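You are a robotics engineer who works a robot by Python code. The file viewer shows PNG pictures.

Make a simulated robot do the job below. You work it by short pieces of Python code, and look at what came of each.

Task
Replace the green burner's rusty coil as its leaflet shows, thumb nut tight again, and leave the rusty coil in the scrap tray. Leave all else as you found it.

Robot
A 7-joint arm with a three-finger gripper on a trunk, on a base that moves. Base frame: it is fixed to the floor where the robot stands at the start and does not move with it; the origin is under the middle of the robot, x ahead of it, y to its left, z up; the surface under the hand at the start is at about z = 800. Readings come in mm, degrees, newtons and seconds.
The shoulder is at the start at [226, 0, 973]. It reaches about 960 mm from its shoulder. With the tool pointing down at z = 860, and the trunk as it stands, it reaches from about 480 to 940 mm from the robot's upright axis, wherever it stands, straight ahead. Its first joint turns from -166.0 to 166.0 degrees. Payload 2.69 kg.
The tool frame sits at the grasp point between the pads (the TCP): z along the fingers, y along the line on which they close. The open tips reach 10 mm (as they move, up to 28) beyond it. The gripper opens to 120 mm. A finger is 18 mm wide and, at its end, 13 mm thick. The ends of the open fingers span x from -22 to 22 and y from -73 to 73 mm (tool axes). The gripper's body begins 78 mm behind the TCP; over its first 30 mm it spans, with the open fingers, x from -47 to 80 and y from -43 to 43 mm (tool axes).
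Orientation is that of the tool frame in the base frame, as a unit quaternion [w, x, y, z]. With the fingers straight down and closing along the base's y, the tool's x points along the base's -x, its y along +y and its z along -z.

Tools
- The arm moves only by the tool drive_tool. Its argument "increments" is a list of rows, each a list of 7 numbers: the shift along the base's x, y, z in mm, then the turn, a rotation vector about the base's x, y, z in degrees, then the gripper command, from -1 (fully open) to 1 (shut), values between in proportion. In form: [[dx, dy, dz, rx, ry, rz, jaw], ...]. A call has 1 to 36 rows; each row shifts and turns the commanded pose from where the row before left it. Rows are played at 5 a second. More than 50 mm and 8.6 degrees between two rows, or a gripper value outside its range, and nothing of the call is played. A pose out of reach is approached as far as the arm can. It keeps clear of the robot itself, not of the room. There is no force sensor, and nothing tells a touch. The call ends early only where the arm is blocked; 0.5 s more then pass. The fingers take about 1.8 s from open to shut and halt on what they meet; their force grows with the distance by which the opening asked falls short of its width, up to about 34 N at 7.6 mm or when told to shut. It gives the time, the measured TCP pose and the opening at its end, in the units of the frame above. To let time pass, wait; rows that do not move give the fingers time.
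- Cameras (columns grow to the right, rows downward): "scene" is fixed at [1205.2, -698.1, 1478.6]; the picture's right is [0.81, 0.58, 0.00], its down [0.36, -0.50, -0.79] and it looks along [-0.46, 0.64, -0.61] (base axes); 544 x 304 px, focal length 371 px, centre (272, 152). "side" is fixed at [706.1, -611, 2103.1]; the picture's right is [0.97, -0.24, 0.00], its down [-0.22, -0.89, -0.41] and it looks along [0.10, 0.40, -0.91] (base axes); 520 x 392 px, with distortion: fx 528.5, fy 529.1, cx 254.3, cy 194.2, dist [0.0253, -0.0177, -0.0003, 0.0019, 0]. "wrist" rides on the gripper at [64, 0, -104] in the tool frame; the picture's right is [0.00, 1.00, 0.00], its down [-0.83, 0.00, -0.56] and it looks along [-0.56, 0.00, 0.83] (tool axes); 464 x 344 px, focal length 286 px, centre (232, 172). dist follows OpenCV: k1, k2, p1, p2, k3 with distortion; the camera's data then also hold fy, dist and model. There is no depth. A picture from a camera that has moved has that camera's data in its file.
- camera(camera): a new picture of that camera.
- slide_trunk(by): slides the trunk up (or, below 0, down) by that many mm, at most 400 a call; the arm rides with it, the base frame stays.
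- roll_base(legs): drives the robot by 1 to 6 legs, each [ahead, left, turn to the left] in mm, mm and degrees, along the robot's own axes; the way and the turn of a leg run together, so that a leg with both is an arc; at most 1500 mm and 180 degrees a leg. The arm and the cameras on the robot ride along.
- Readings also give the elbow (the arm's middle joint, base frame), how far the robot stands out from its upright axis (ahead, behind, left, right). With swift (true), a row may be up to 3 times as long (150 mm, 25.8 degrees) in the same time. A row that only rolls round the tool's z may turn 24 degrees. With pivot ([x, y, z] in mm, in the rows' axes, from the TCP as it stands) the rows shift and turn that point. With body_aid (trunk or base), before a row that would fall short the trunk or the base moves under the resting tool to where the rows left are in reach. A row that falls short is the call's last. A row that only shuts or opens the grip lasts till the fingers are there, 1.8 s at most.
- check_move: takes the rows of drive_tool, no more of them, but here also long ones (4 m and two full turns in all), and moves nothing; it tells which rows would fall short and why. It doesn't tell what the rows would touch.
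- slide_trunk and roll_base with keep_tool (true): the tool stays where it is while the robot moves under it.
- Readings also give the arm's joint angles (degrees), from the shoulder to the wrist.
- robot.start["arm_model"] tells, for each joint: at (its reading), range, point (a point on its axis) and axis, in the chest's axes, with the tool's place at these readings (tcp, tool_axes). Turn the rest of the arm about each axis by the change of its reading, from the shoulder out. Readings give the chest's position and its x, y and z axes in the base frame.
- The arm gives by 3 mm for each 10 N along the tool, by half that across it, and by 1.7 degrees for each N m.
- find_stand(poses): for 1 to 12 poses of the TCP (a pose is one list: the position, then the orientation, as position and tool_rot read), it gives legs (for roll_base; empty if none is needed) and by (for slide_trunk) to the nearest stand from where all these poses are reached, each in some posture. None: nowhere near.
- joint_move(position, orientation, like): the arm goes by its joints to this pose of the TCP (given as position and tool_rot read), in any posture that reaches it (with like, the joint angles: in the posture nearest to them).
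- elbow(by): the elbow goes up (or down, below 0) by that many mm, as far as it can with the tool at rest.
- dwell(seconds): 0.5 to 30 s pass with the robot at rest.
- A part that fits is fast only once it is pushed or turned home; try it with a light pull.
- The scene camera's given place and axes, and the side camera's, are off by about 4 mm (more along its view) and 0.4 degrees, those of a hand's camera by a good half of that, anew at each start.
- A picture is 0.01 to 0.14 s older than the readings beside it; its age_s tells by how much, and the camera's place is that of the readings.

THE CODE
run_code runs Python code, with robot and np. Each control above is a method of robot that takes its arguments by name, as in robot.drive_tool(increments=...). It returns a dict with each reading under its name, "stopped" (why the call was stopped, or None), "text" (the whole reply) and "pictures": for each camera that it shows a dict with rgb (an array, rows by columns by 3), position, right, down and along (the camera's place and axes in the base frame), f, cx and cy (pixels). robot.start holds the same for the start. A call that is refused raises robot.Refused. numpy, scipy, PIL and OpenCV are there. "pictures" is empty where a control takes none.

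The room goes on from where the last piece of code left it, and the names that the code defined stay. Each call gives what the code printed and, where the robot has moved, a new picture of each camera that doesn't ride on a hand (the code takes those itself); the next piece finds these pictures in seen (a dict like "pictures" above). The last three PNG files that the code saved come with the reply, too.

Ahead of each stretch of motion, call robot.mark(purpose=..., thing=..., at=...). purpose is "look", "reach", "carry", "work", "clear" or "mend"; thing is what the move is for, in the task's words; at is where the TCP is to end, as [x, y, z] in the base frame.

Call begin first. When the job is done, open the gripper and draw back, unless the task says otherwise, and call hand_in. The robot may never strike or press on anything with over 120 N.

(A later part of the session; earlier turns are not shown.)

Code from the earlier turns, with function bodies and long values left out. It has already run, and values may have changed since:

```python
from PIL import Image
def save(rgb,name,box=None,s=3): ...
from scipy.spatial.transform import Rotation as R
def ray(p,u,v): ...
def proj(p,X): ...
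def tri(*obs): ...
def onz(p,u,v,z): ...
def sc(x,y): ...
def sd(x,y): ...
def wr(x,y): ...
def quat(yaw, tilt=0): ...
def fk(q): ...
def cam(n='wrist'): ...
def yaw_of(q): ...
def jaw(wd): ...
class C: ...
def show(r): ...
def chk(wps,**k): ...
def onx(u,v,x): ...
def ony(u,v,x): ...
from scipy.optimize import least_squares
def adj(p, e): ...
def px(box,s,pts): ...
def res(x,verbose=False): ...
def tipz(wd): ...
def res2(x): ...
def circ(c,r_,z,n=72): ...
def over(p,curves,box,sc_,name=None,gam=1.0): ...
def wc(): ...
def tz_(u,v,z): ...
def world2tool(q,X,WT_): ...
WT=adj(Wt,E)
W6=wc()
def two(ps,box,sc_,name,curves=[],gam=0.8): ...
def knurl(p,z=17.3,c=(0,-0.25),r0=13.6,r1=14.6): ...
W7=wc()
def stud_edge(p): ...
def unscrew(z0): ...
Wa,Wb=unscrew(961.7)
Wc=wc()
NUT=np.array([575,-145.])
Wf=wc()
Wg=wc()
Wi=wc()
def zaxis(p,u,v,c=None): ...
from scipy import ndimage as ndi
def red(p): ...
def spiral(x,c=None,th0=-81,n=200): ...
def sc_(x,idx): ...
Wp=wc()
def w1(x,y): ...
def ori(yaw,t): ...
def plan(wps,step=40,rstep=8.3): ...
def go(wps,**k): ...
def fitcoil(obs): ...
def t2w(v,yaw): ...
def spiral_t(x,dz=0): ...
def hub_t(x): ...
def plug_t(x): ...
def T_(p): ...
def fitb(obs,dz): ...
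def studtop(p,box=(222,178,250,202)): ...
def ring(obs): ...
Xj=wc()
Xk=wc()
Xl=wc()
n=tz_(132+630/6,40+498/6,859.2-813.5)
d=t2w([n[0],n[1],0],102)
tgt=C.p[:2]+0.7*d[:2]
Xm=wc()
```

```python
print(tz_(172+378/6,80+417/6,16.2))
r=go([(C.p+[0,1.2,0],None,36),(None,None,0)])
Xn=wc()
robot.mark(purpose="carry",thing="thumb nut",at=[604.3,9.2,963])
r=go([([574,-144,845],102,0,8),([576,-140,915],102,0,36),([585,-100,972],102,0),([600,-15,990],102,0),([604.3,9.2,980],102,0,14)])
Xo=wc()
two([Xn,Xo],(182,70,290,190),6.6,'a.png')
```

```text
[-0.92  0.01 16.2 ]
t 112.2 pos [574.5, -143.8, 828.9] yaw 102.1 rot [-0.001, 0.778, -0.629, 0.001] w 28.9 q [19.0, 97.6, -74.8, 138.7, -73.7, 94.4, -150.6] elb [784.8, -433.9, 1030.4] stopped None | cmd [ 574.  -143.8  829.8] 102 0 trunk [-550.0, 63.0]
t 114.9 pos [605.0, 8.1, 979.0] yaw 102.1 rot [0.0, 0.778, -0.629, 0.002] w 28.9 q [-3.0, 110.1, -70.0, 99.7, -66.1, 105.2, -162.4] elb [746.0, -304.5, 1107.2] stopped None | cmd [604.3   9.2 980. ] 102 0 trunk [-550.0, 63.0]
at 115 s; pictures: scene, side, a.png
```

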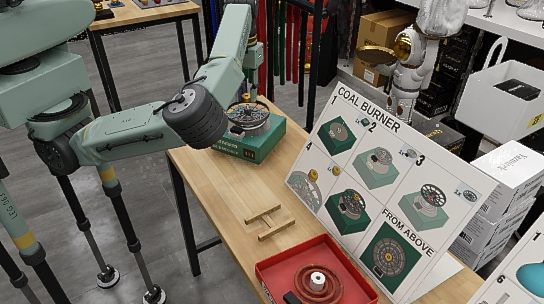

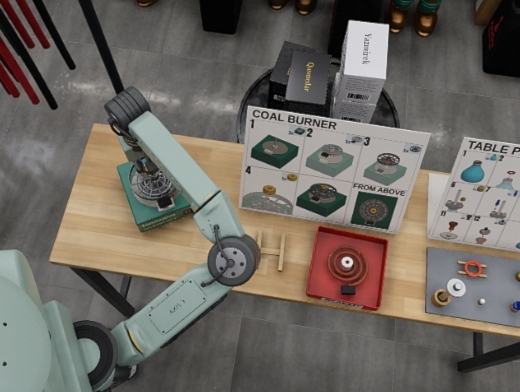

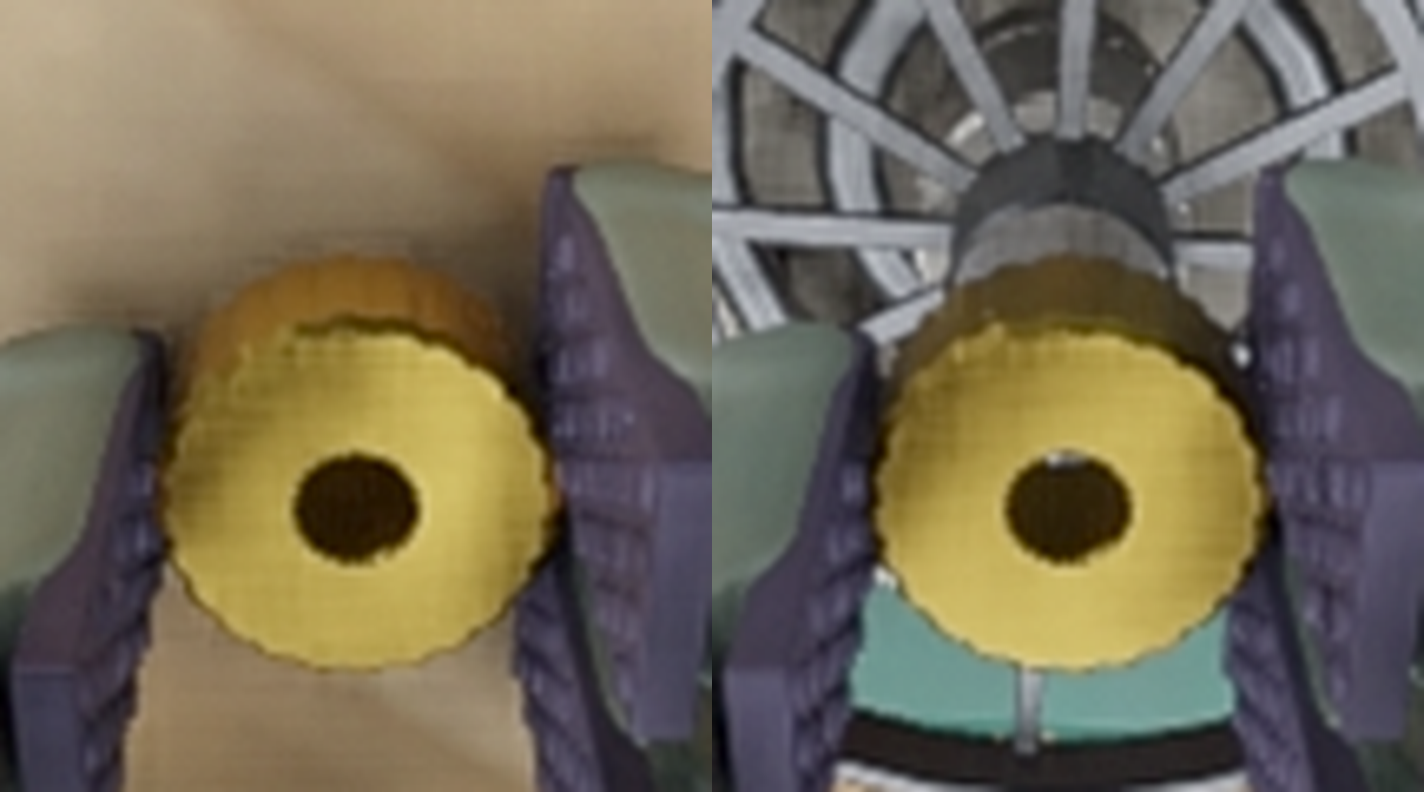

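```python
def plate(p,z):
    g=p['rgb'].astype(float); gr=(g[...,1]-g[...,0])/(g.sum(2)/3+5)
    def f(x):
        a=np.radians(np.arange(0,360,2.)); out=[]
        u=np.stack([np.cos(a),np.sin(a),0*a],1); c=np.array([x[0],x[1],z]); rs=np.arange(-5,5.01,0.25)
        pts=[]
        for ui in u:
            uv=proj(WT,c+(x[2]+rs)[:,None]*ui)-0.5
            if uv.min()<1 or uv[:,1].max()>300: continue
            v=ndi.map_coordinates(gr,uv.T[::-1],order=1); b=ndi.map_coordinates(g.mean(2),uv.T[::-1],order=1)
            if v[:10].max()<0.06 and v[:10].min()>-0.1 and v[-10:].min()>0.25 and b[:10].min()>90:
                mid=(v[:10].mean()+v[-10:].mean())/2; i=np.argmax(v>mid); rr=rs[i-1]+0.25*(mid-v[i-1])/(v[i]-v[i-1]); pts.append((c+(x[2]+rr)*ui)[:2])
        return np.array(pts)
    x=np.array([0,0,64.])
    for it in range(3):
        pts=f(x); o=least_squares(lambda y:np.hypot(*(pts-y[:2]).T)-y[2],x,loss='soft_l1',f_scale=0.3); x=o.x
    return x,len(pts),o.fun.std().round(2)
for nm,p,z in(('W6',W6,958.5),('W7',W7,959.5),('Wb(free)',Wb,965.7),('Wc',Wc,971),('Wp',Wp,921),('Xo',Xo,979.3)):
    try: print(nm,plate(p,z-866.5))
    except Exception as e: print(nm,e)
save(Xo['rgb'],'a.png',None,2.5)
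```

```text
W6 (array([ 0.14,  1.26, 67.87]), 39, np.float64(0.69))
W7 (array([-0.61,  0.62, 67.07]), 44, np.float64(0.6))
Wb(free) (array([-23.94,   0.4 ,  86.2 ]), 3, np.float64(0.0))
Wc (array([ 0.42, -1.18, 67.  ]), 27, np.float64(0.79))
Wp (array([-1.94,  0.1 , 67.  ]), 47, np.float64(0.11))
Xo (array([-1.47, -0.11, 66.89]), 38, np.float64(0.75))
at 115 s; pictures: a.png
```

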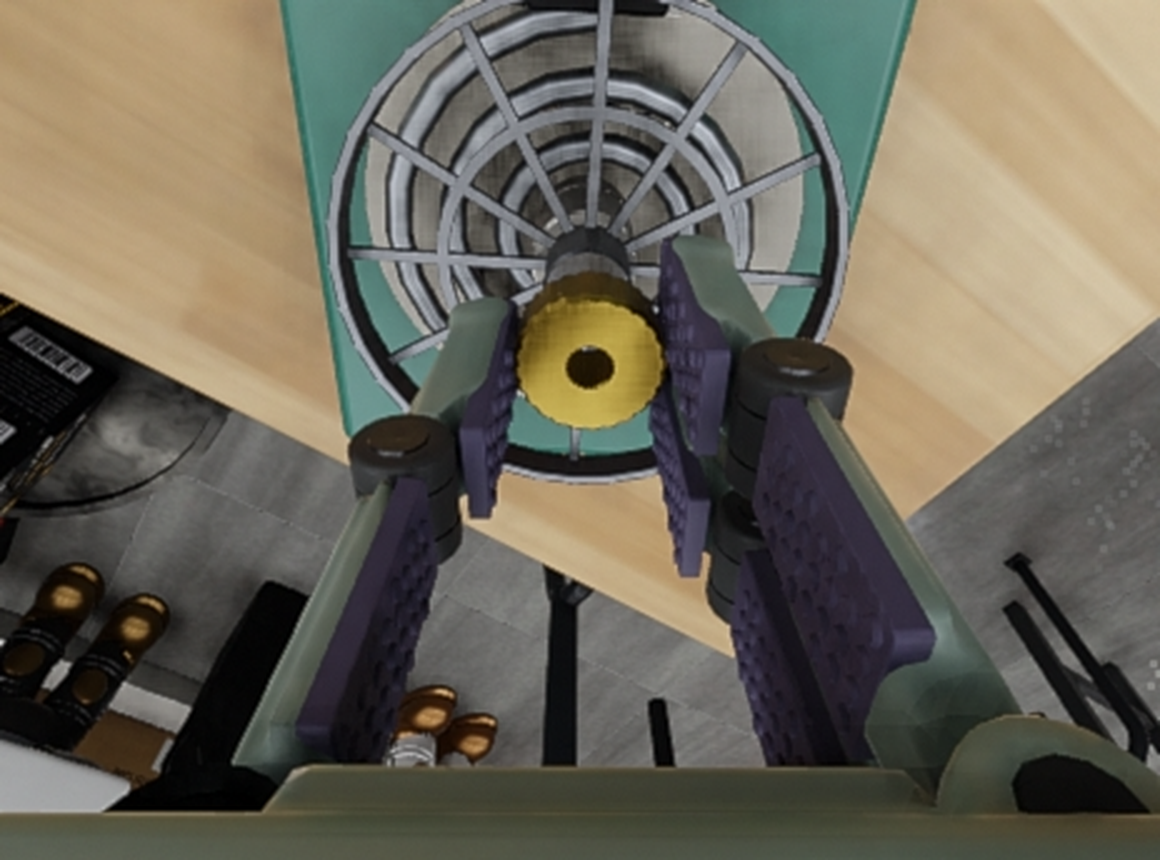

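```python
r=go([([604.3,10.0,971],102,0,9),([604.3,10.0,961.0],102,0,2.6)])
Xp=wc()
two([Xo,Xp],(200,100,272,176),10,'a.png',gam=0.8); print(stud_edge(Xp)); print(plate(Xp,r['position'][2]-866.5))
```

```text
t 116.4 pos [604.2, 9.4, 967.7] yaw 101.9 rot [-0.004, 0.776, -0.63, -0.001] w 28.9 q [-2.3, 109.6, -71.1, 101.3, -66.9, 103.2, -162.1] elb [746.2, -306.9, 1103.3] stopped None | cmd [604.3  10.  961. ] 102 0 trunk [-550.0, 63.0]
[61, 60, 61, 64, 65, 68, 72, 86, 61, 61, 42, 21, 14, 10, 10, 10, 12, 10, 9, 8, 7, 7, 6, 3, 1, 31, 106, 92, 87, 86]
Traceback (most recent call last):
  File "code61", line 4, in <module>
    two([Xo,Xp],(200,100,272,176),10,'a.png',gam=0.8); print(stud_edge(Xp)); print(plate(Xp,r['position'][2]-866.5))
                                                                                   ~~~~~^^^^^^^^^^^^^^^^^^^^^^^^^^^
  File "code60", line 17, in plate
    pts=f(x); o=least_squares(lambda y:np.hypot(*(pts-y[:2]).T)-y[2],x,loss='soft_l1',f_scale=0.3); x=o.x
                ~~~~~~~~~~~~~^^^^^^^^^^^^^^^^^^^^^^^^^^^^^^^^^^^^^^^^^^^^^^^^^^^^^^^^^^^^^^^^^^^^^
  File "code60", line 17, in <lambda>
    pts=f(x); o=least_squares(lambda y:np.hypot(*(pts-y[:2]).T)-y[2],x,loss='soft_l1',f_scale=0.3); x=o.x
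                                                  ~~~^~~~~~
ValueError: operands could not be broadcast together with shapes (0,) (2,)
at 116 s; pictures: scene, side, a.png
```

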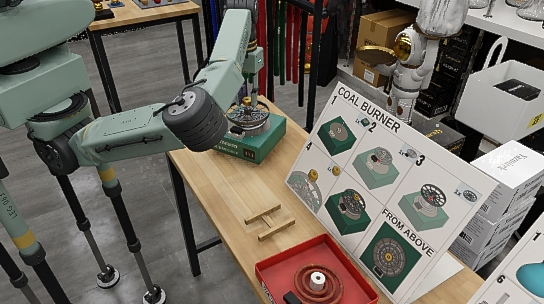

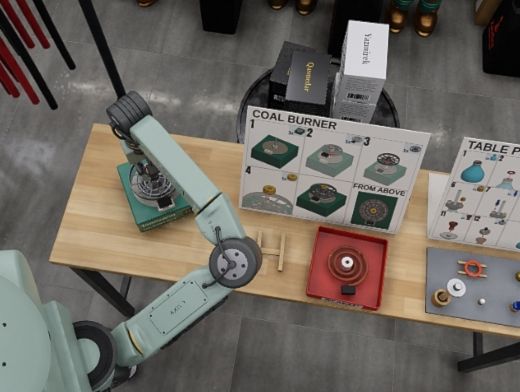

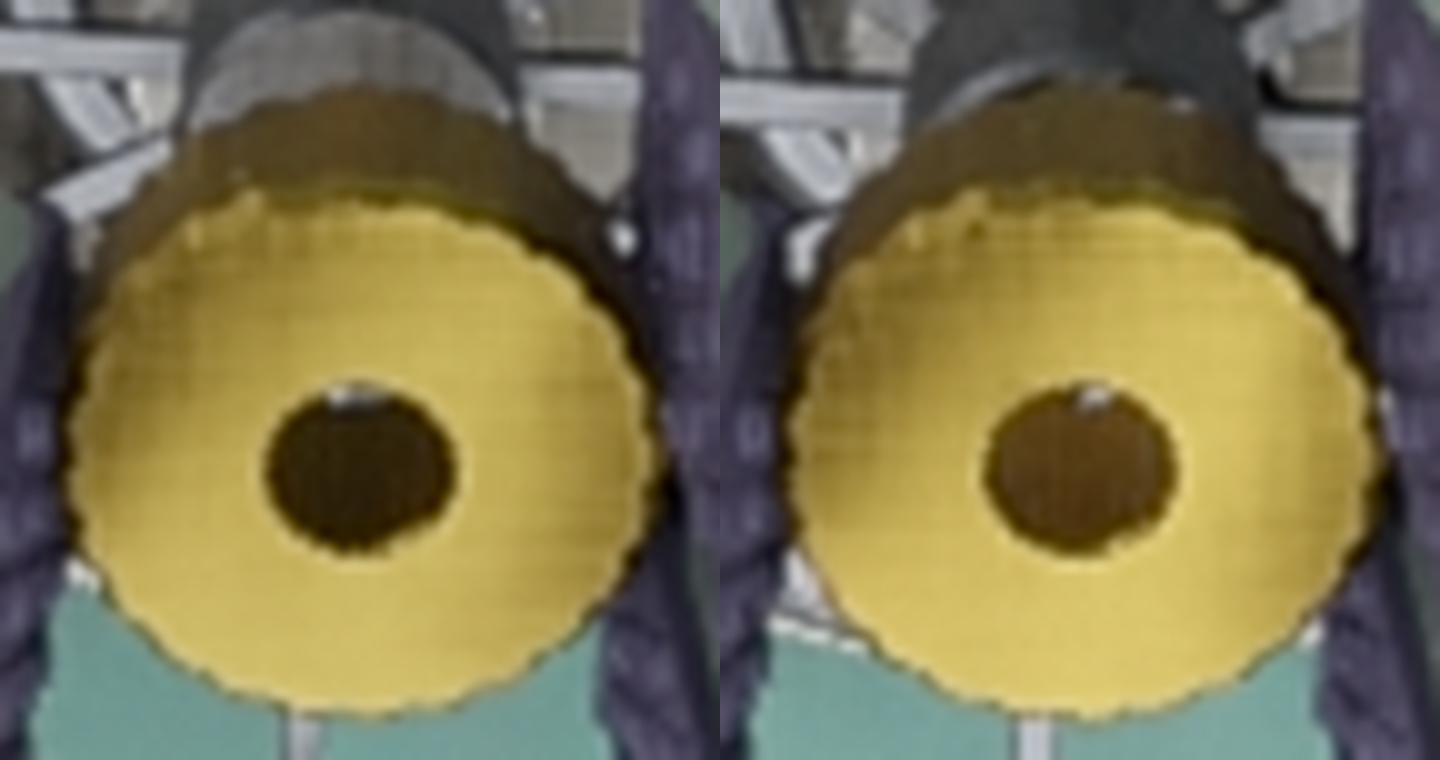

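```python
def ringfit(p,z,x0=(0,0,0)):
    # fit grate centre (tool frame) and turn from the brightness of spokes and ring
    g=p['rgb'].astype(float); f_=(g[...,2]-0.6*g[...,0]); 
    return g
save((255*(Xk['rgb']/255.)**0.8),'a.png',(160,30,310,170),8)
save((255*(Xp['rgb']/255.)**0.8),'b.png',(160,30,310,180),8)
two([Wb,Xp],(222,132,250,160),25,'c.png',gam=0.55)
```

```text
at 116 s; pictures: a.png, b.png, c.png
```

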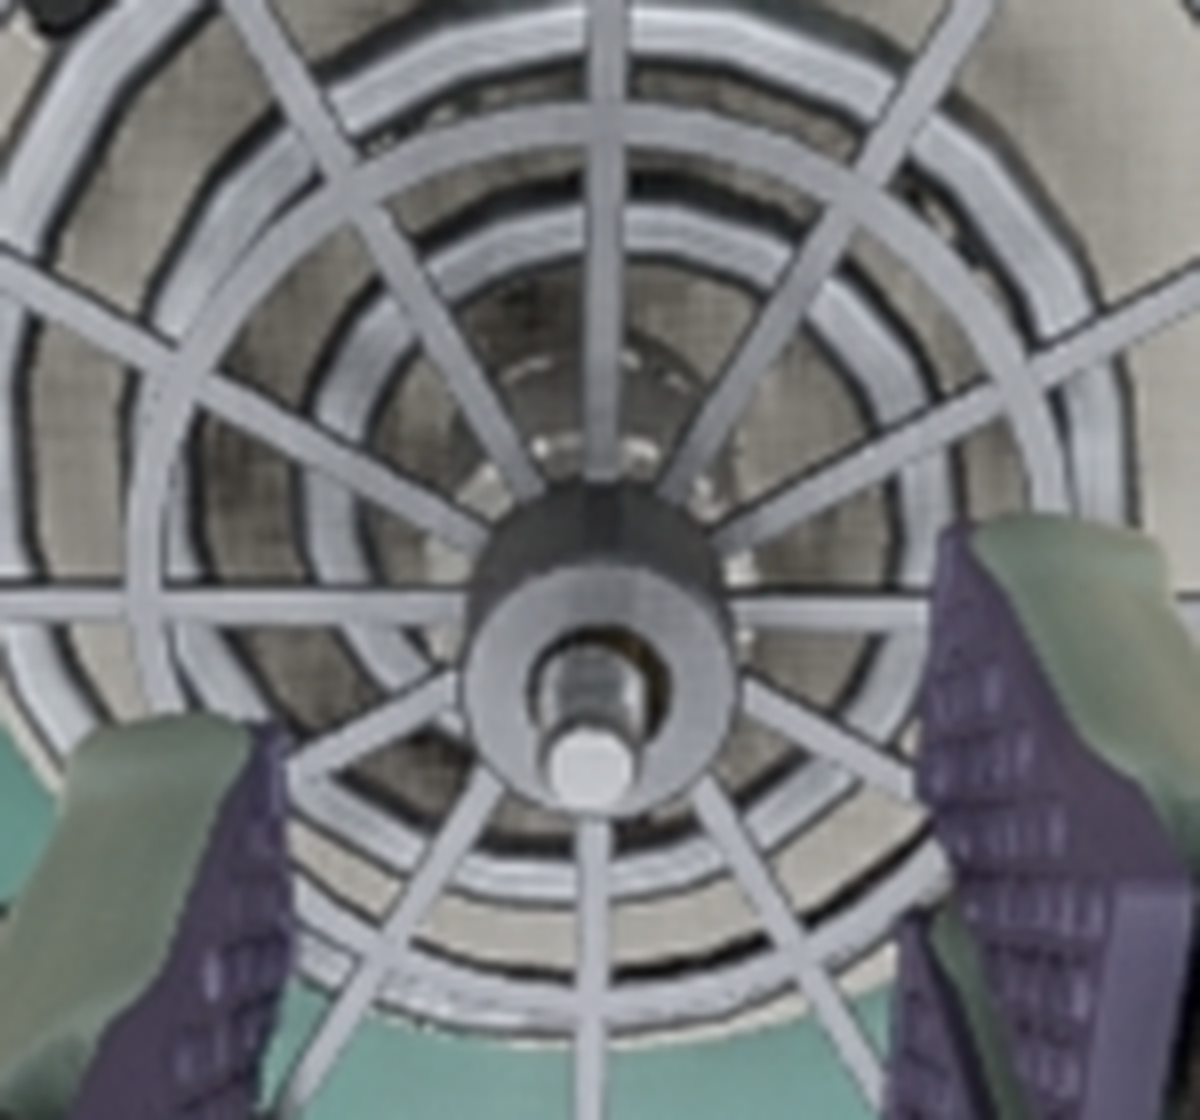

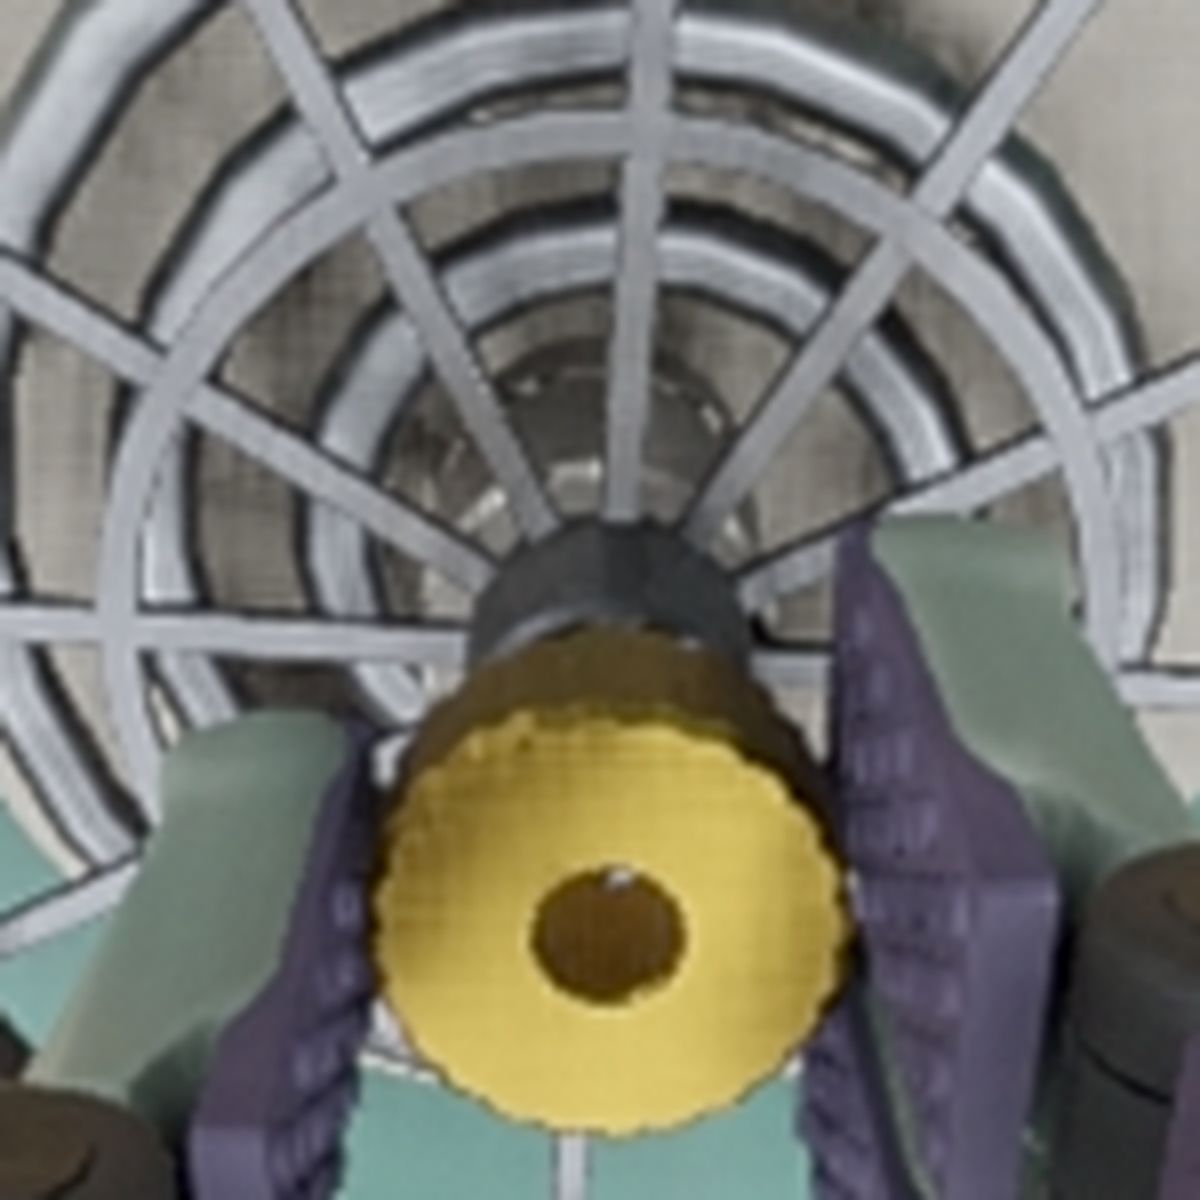

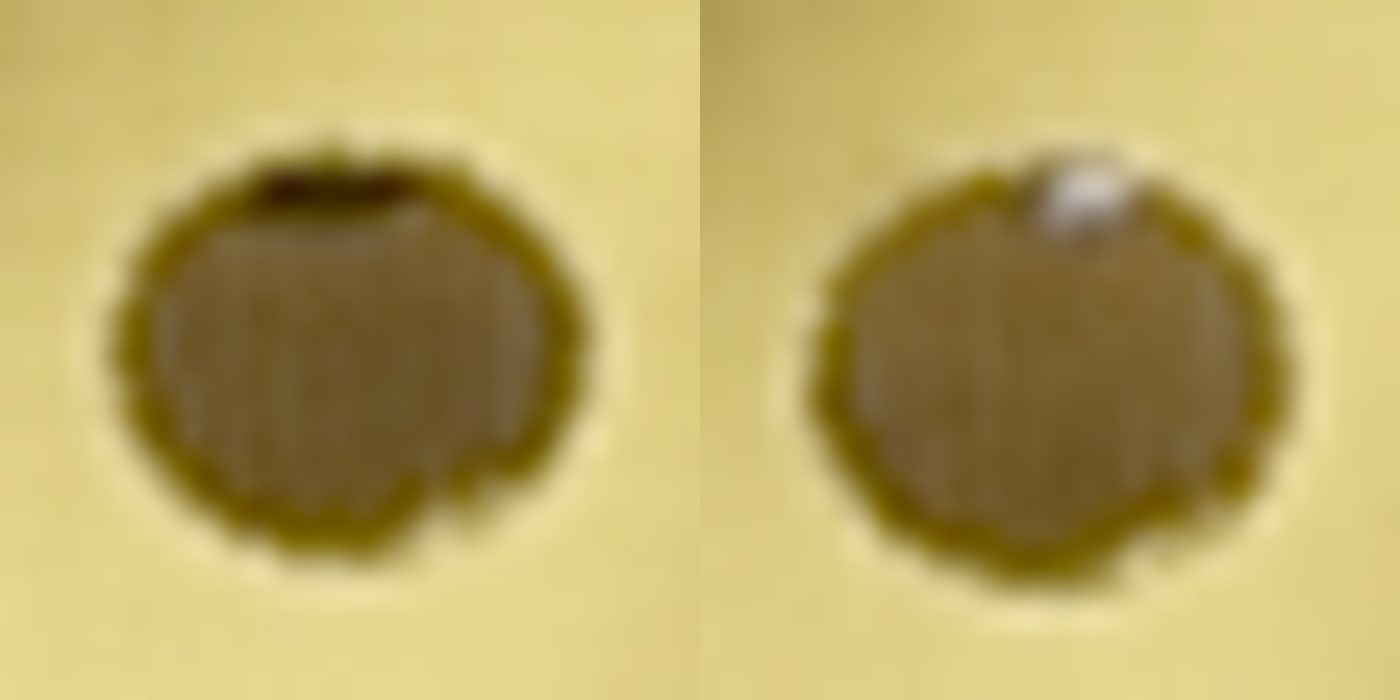

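```python
gk=ring(px((160,30),8,{0:(607,124),-1:(352,192),1:(860,197),-2:(184,378),2:(1022,386),-3:(147,604),-5:(388,957),6:(592,1003),5:(795,960)}))
st=tz_(160+591/8,30+769/8,gk[2]-31.3); print('stud top',st,'stud - grate (tool, yaw 69)',st[:2]-gk[:2])
gg=ring(px((132,20),6,{0:(607,137),-1:(420,189),1:(793,191),-2:(296,328),2:(917,332),-3:(269,496),-5:(448,756),6:(601,791),5:(753,758)}))
st0=tz_(132+606/6,20+606/6,gg[2]-31.3); print('at first',st0[:2]-gg[:2])
off=t2w([*((st[:2]-gk[:2])-(st0[:2]-gg[:2])),0],69); print('world offset stud-grate',off)
gp=ring(px((160,30),8,{0:(647,134),-1:(367,192),1:(920,225),-2:(175,388),2:(1081,436),-3:(119,626)}))
o_t=R.from_euler('z',-102,degrees=True).apply(off)*[-1,1,-1]; print('stud in tool',gp[:2]+o_t[:2])
print('nut',tz_(236,147.1,16.5))
save((255*(Wb['rgb']/255.)**0.8),'a.png',(160,30,310,180),8)
save((255*(W7['rgb']/255.)**0.8),'b.png',(160,30,310,180),8)
```

```text
ring [-1.58  0.35 74.76  0.61] 0.650507029998721
stud top [-1.14 -0.43 43.46] stud - grate (tool, yaw 69) [ 0.44 -0.78]
ring [-0.82 -1.1  78.5   0.42] 0.5562478595411449
at first [1.15 0.17]
world offset stud-grate [1.14 0.32 0.  ]
ring [ 0.71  1.28 59.28  3.2 ] 0.6901911358087887
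stud in tool [0.64 0.09]
nut [ 0.24  0.49 16.5 ]
at 116 s; pictures: a.png, b.png
```

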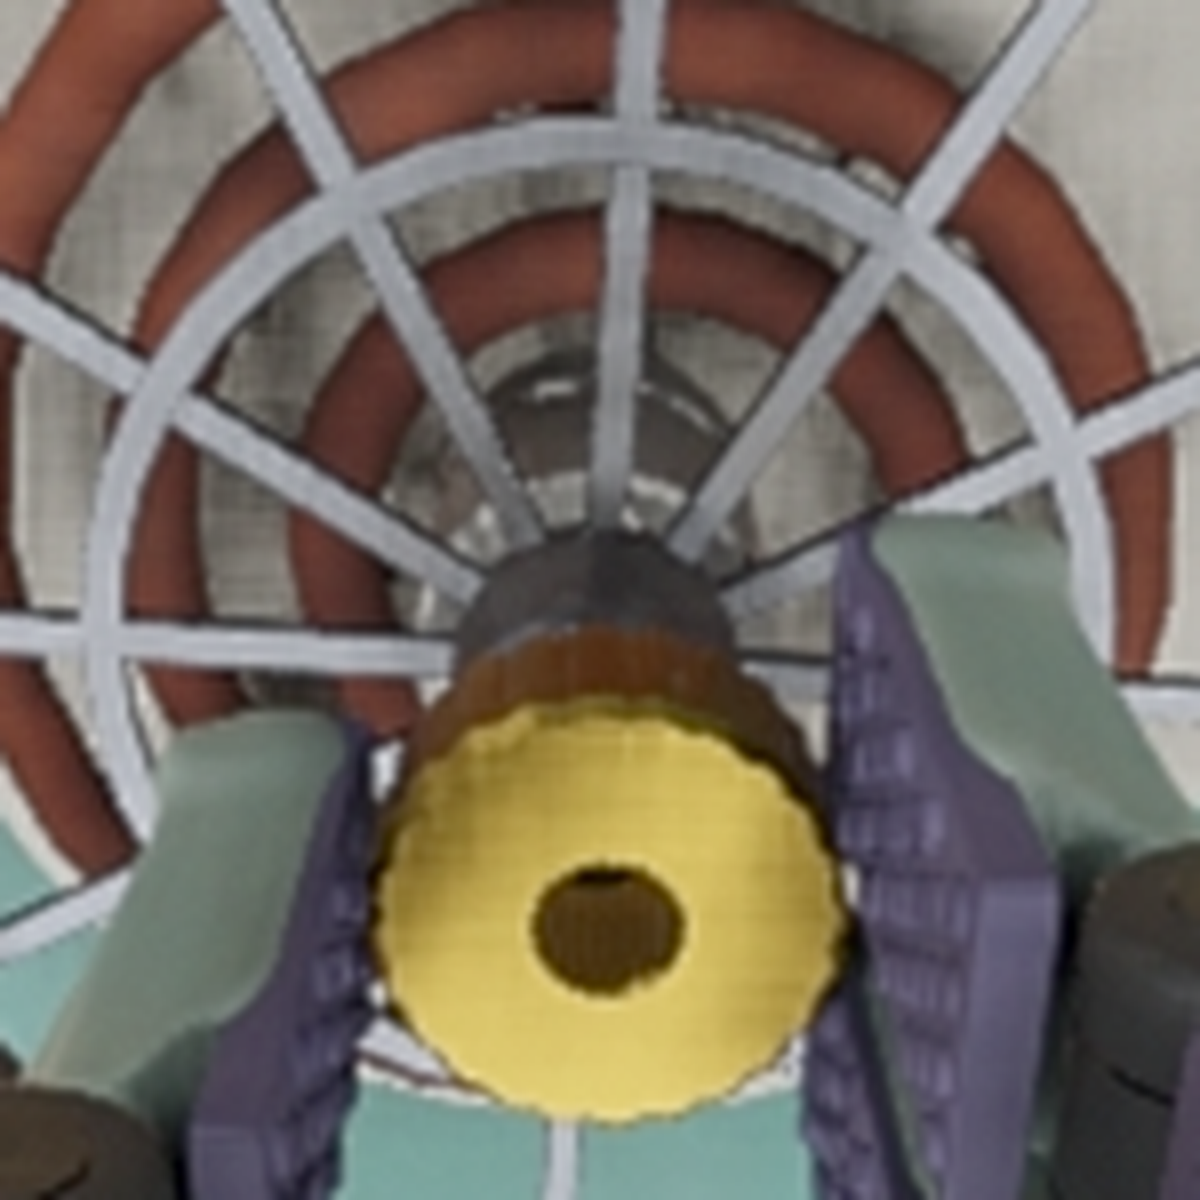

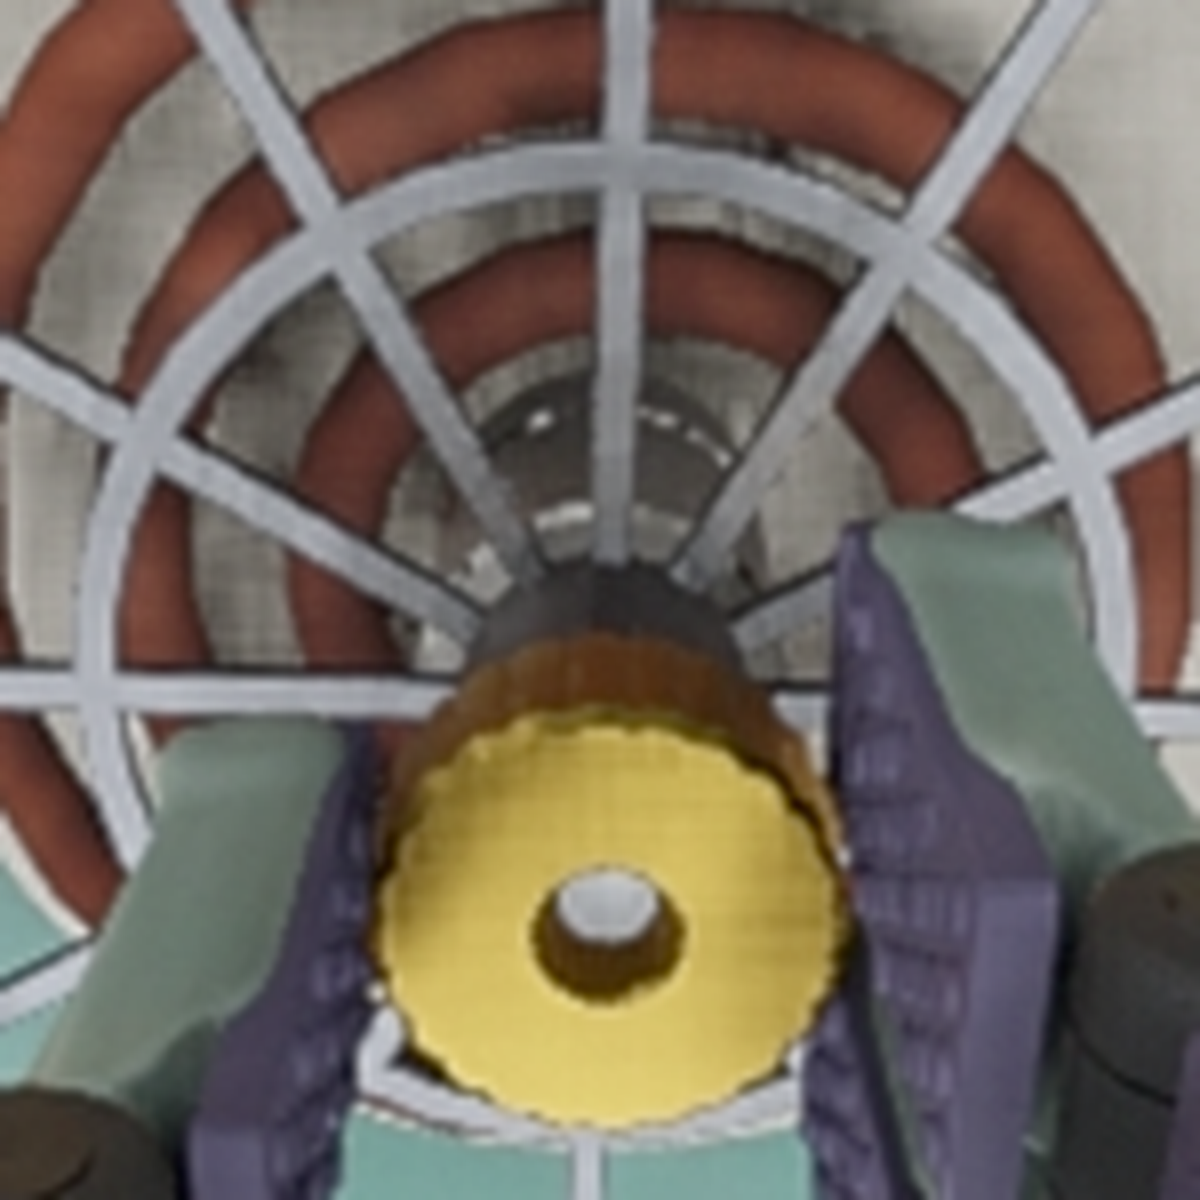

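```python
gb=ring(px((160,30),8,{0:(636,141),-1:(352,201),1:(906,238),-2:(158,401),2:(1068,447),-3:(103,640)}))
g7=ring(px((160,30),8,{0:(625,162),-1:(334,237),1:(914,256),-2:(146,449),2:(1087,468),-3:(96,690)}))
print('now',gp[:2]+o_t[:2],gp[2])
```

```text
ring [ 0.33  0.29 57.83  3.21] 0.6130202634929702
ring [ 0.09  0.8  51.1   1.46] 0.8494088404811038
now [0.64 0.09] 59.279182131529225
at 116 s; pictures: none, as the robot has not moved
```

```python
robot.mark(purpose="work",thing="thumb nut (screw on)",at=[605,9.6,958])
r=go([([605.2,9.6,964.5],96,0),([605.2,9.6,962.0],80,0),(None,10,0)])
Xq=wc()
two([Xp,Xq],(200,100,272,176),10,'a.png',gam=0.8); print(stud_edge(Xq))
save((255*(Xq['rgb']/255.)**0.8),'b.png',(160,30,310,180),8)
```

```text
t 118.1 pos [605.9, 8.9, 962.0] yaw 10.1 rot [0.0, -0.088, 0.996, 0.002] w 28.9 q [-0.4, 114.6, -75.4, 101.7, -62.9, 97.9, -72.8] elb [742.4, -320.5, 1129.2] stopped None | cmd [605.2   9.6 962. ] 10 0 trunk [-550.0, 63.0]
[32, 34, 36, 39, 43, 45, 48, 57, 37, 3, 0, 0, 0, 10, 8, 6, 4, 5, 4, 5, 5, 5, 1, 0, 14, 59, 99, 95, 92, 93]
at 118 s; pictures: scene, side, a.png, b.png
```

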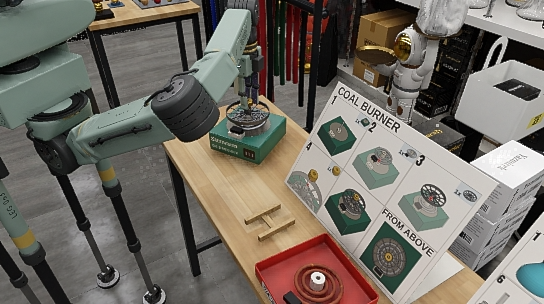

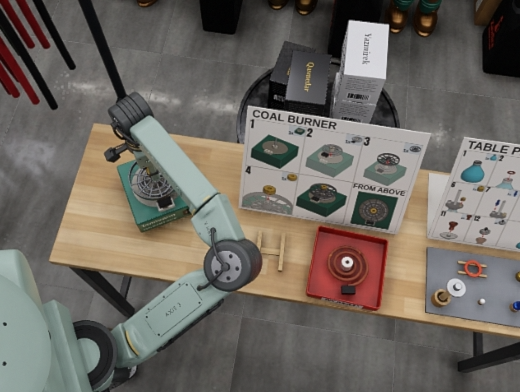

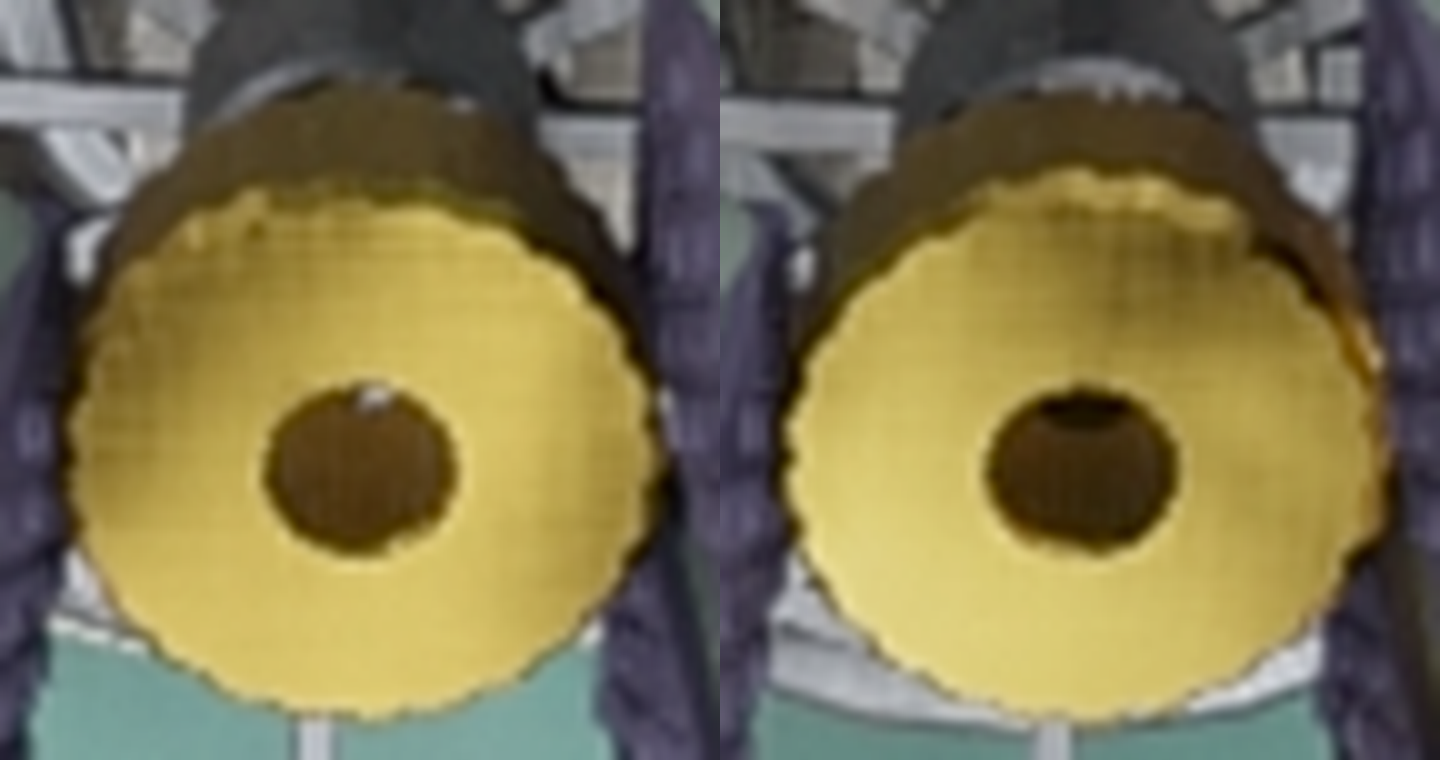

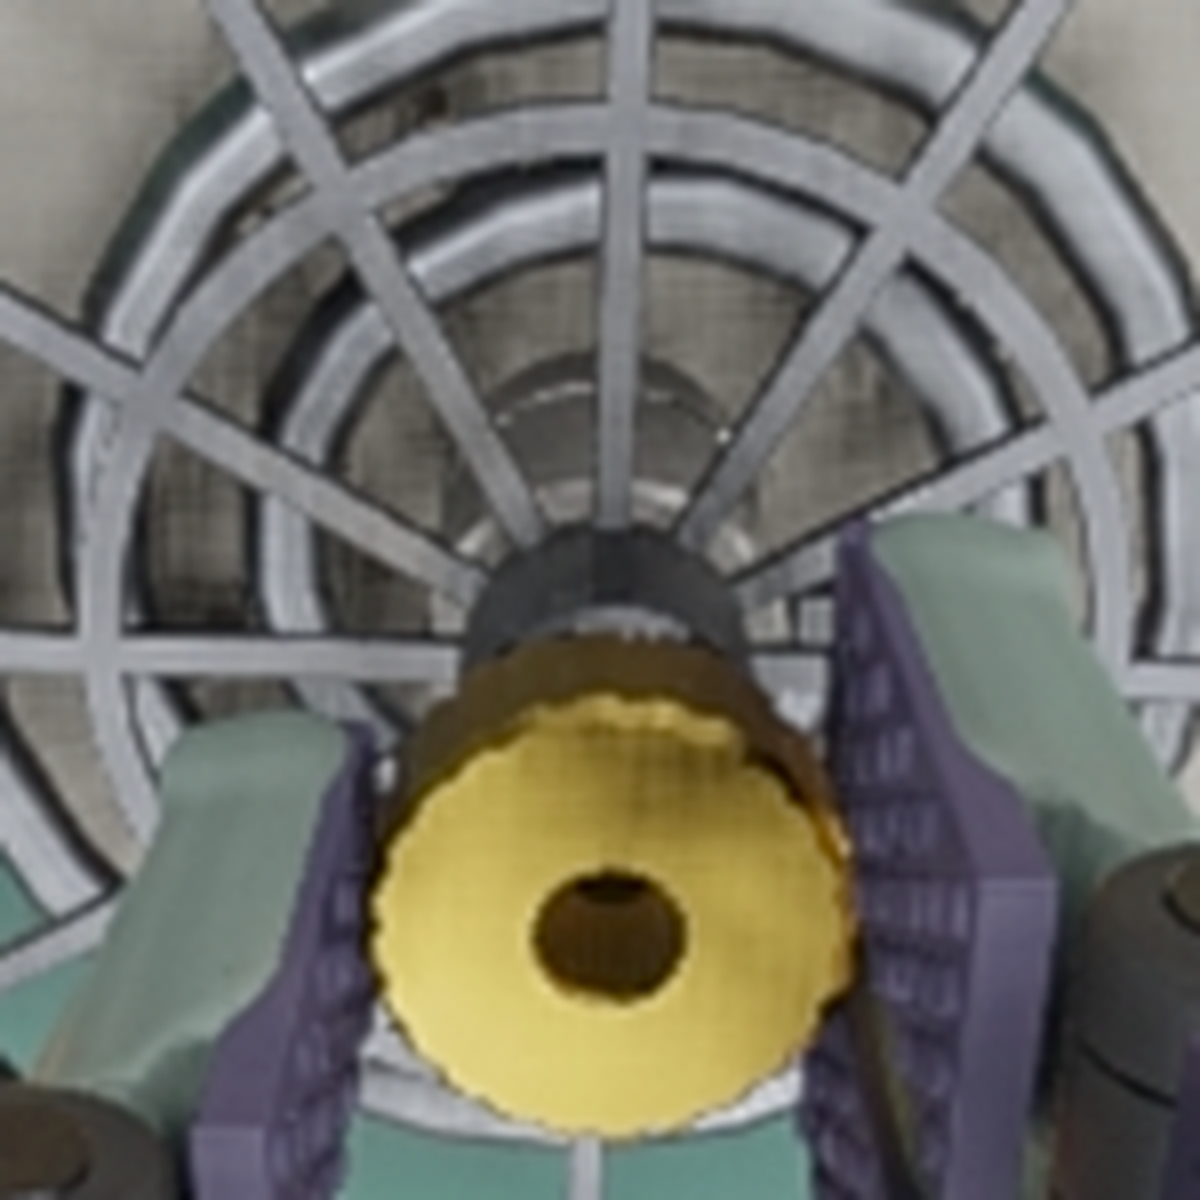

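```python
def nut_t(x,y,z,tx=0,ty=0):
    Rm=R.from_rotvec(np.radians([tx,ty,0])); c=np.array([x,y,z])
    return [Rm.apply(circ((0,0),14.7,0.8,36))+c,Rm.apply(circ((0,0),14.7,12,36))+c,Rm.apply(circ((0,0),4.6,0,24))+c]
ims=[over(T_(p),nut_t(0.2,0.45,16.6),(200,100,272,176),10,None,0.6) for p in (Xp,Xq)]
im=Image.new('RGB',(1440,760)); im.paste(ims[0],(0,0)); im.paste(ims[1],(720,0)); im.save('a.png')
gq=ring(px((160,30),8,{0:(627,128),-1:(341,203),1:(908,217),-2:(149,406),2:(1080,425),-3:(100,654)}))
```

```text
ring [ 1.67  0.82 54.7   1.41] 0.42461703247300875
at 118 s; pictures: a.png
```

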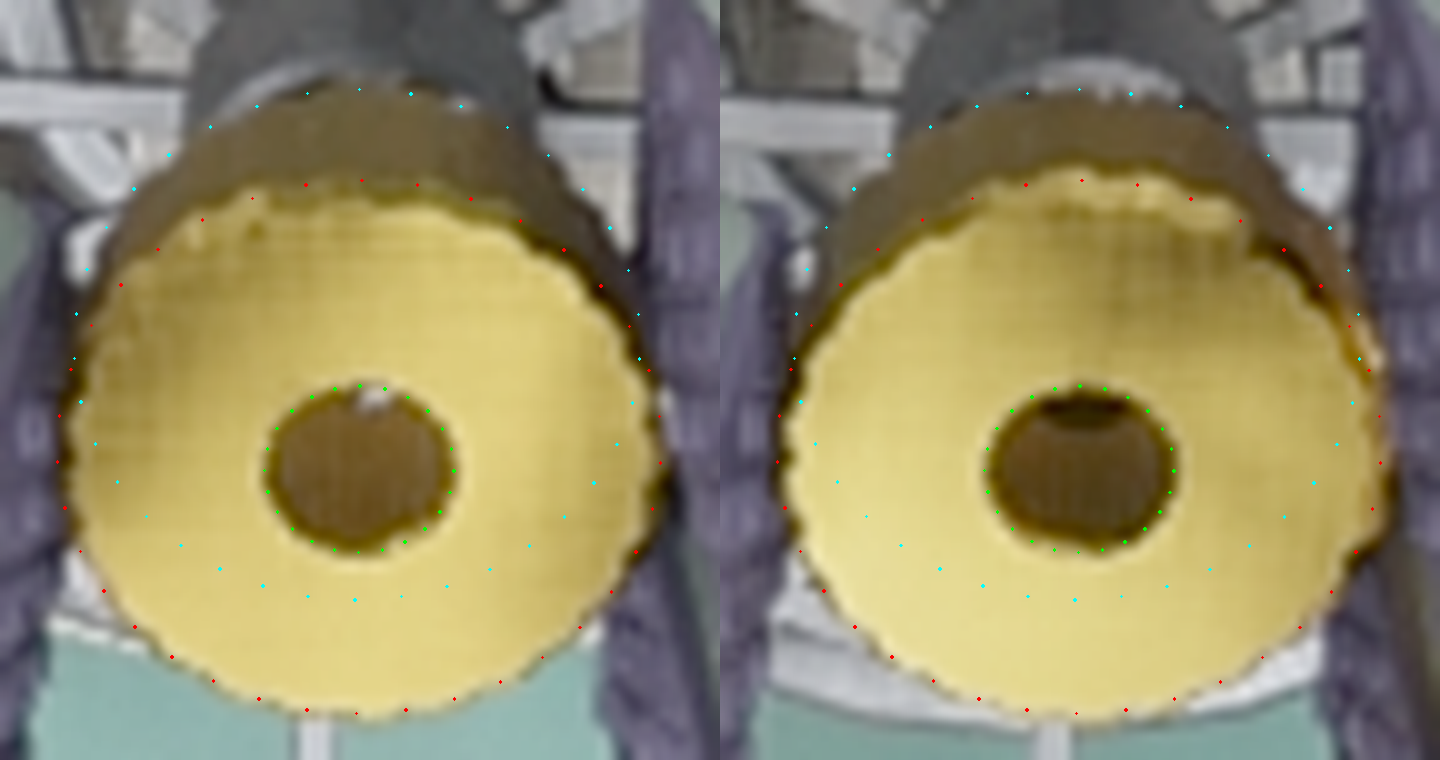

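```python
r=go([([604.8,9.4,960.0],2,0),(None,-110,0),([604.5,9.2,959.0],-118,0),(None,-228,0)])
Xr=wc()
ims=[over(T_(p),nut_t(0.2,0.45,16.6),(200,100,272,176),10,None,0.6) for p in (Xq,Xr)]
im=Image.new('RGB',(1440,760)); im.paste(ims[0],(0,0)); im.paste(ims[1],(720,0)); im.save('a.png'); print(stud_edge(Xr))
save((255*(Xr['rgb']/255.)**0.8),'b.png',(160,30,310,180),8)
```

```text
t 121.0 pos [604.7, 9.7, 960.0] yaw 132.0 rot [-0.001, 0.914, -0.407, -0.002] w 28.9 q [0.0, 116.6, -77.1, 101.6, -61.2, 95.7, 164.3] elb [738.6, -322.1, 1139.6] stopped None | cmd [604.5   9.2 959. ] -228 0 trunk [-550.0, 63.0]
[74, 76, 77, 80, 84, 86, 86, 93, 102, 52, 7, 9, 20, 20, 18, 12, 6, 3, 3, 3, 4, 5, 4, 0, 10, 66, 93, 118, 117, 115]
at 121 s; pictures: scene, side, a.png, b.png
```

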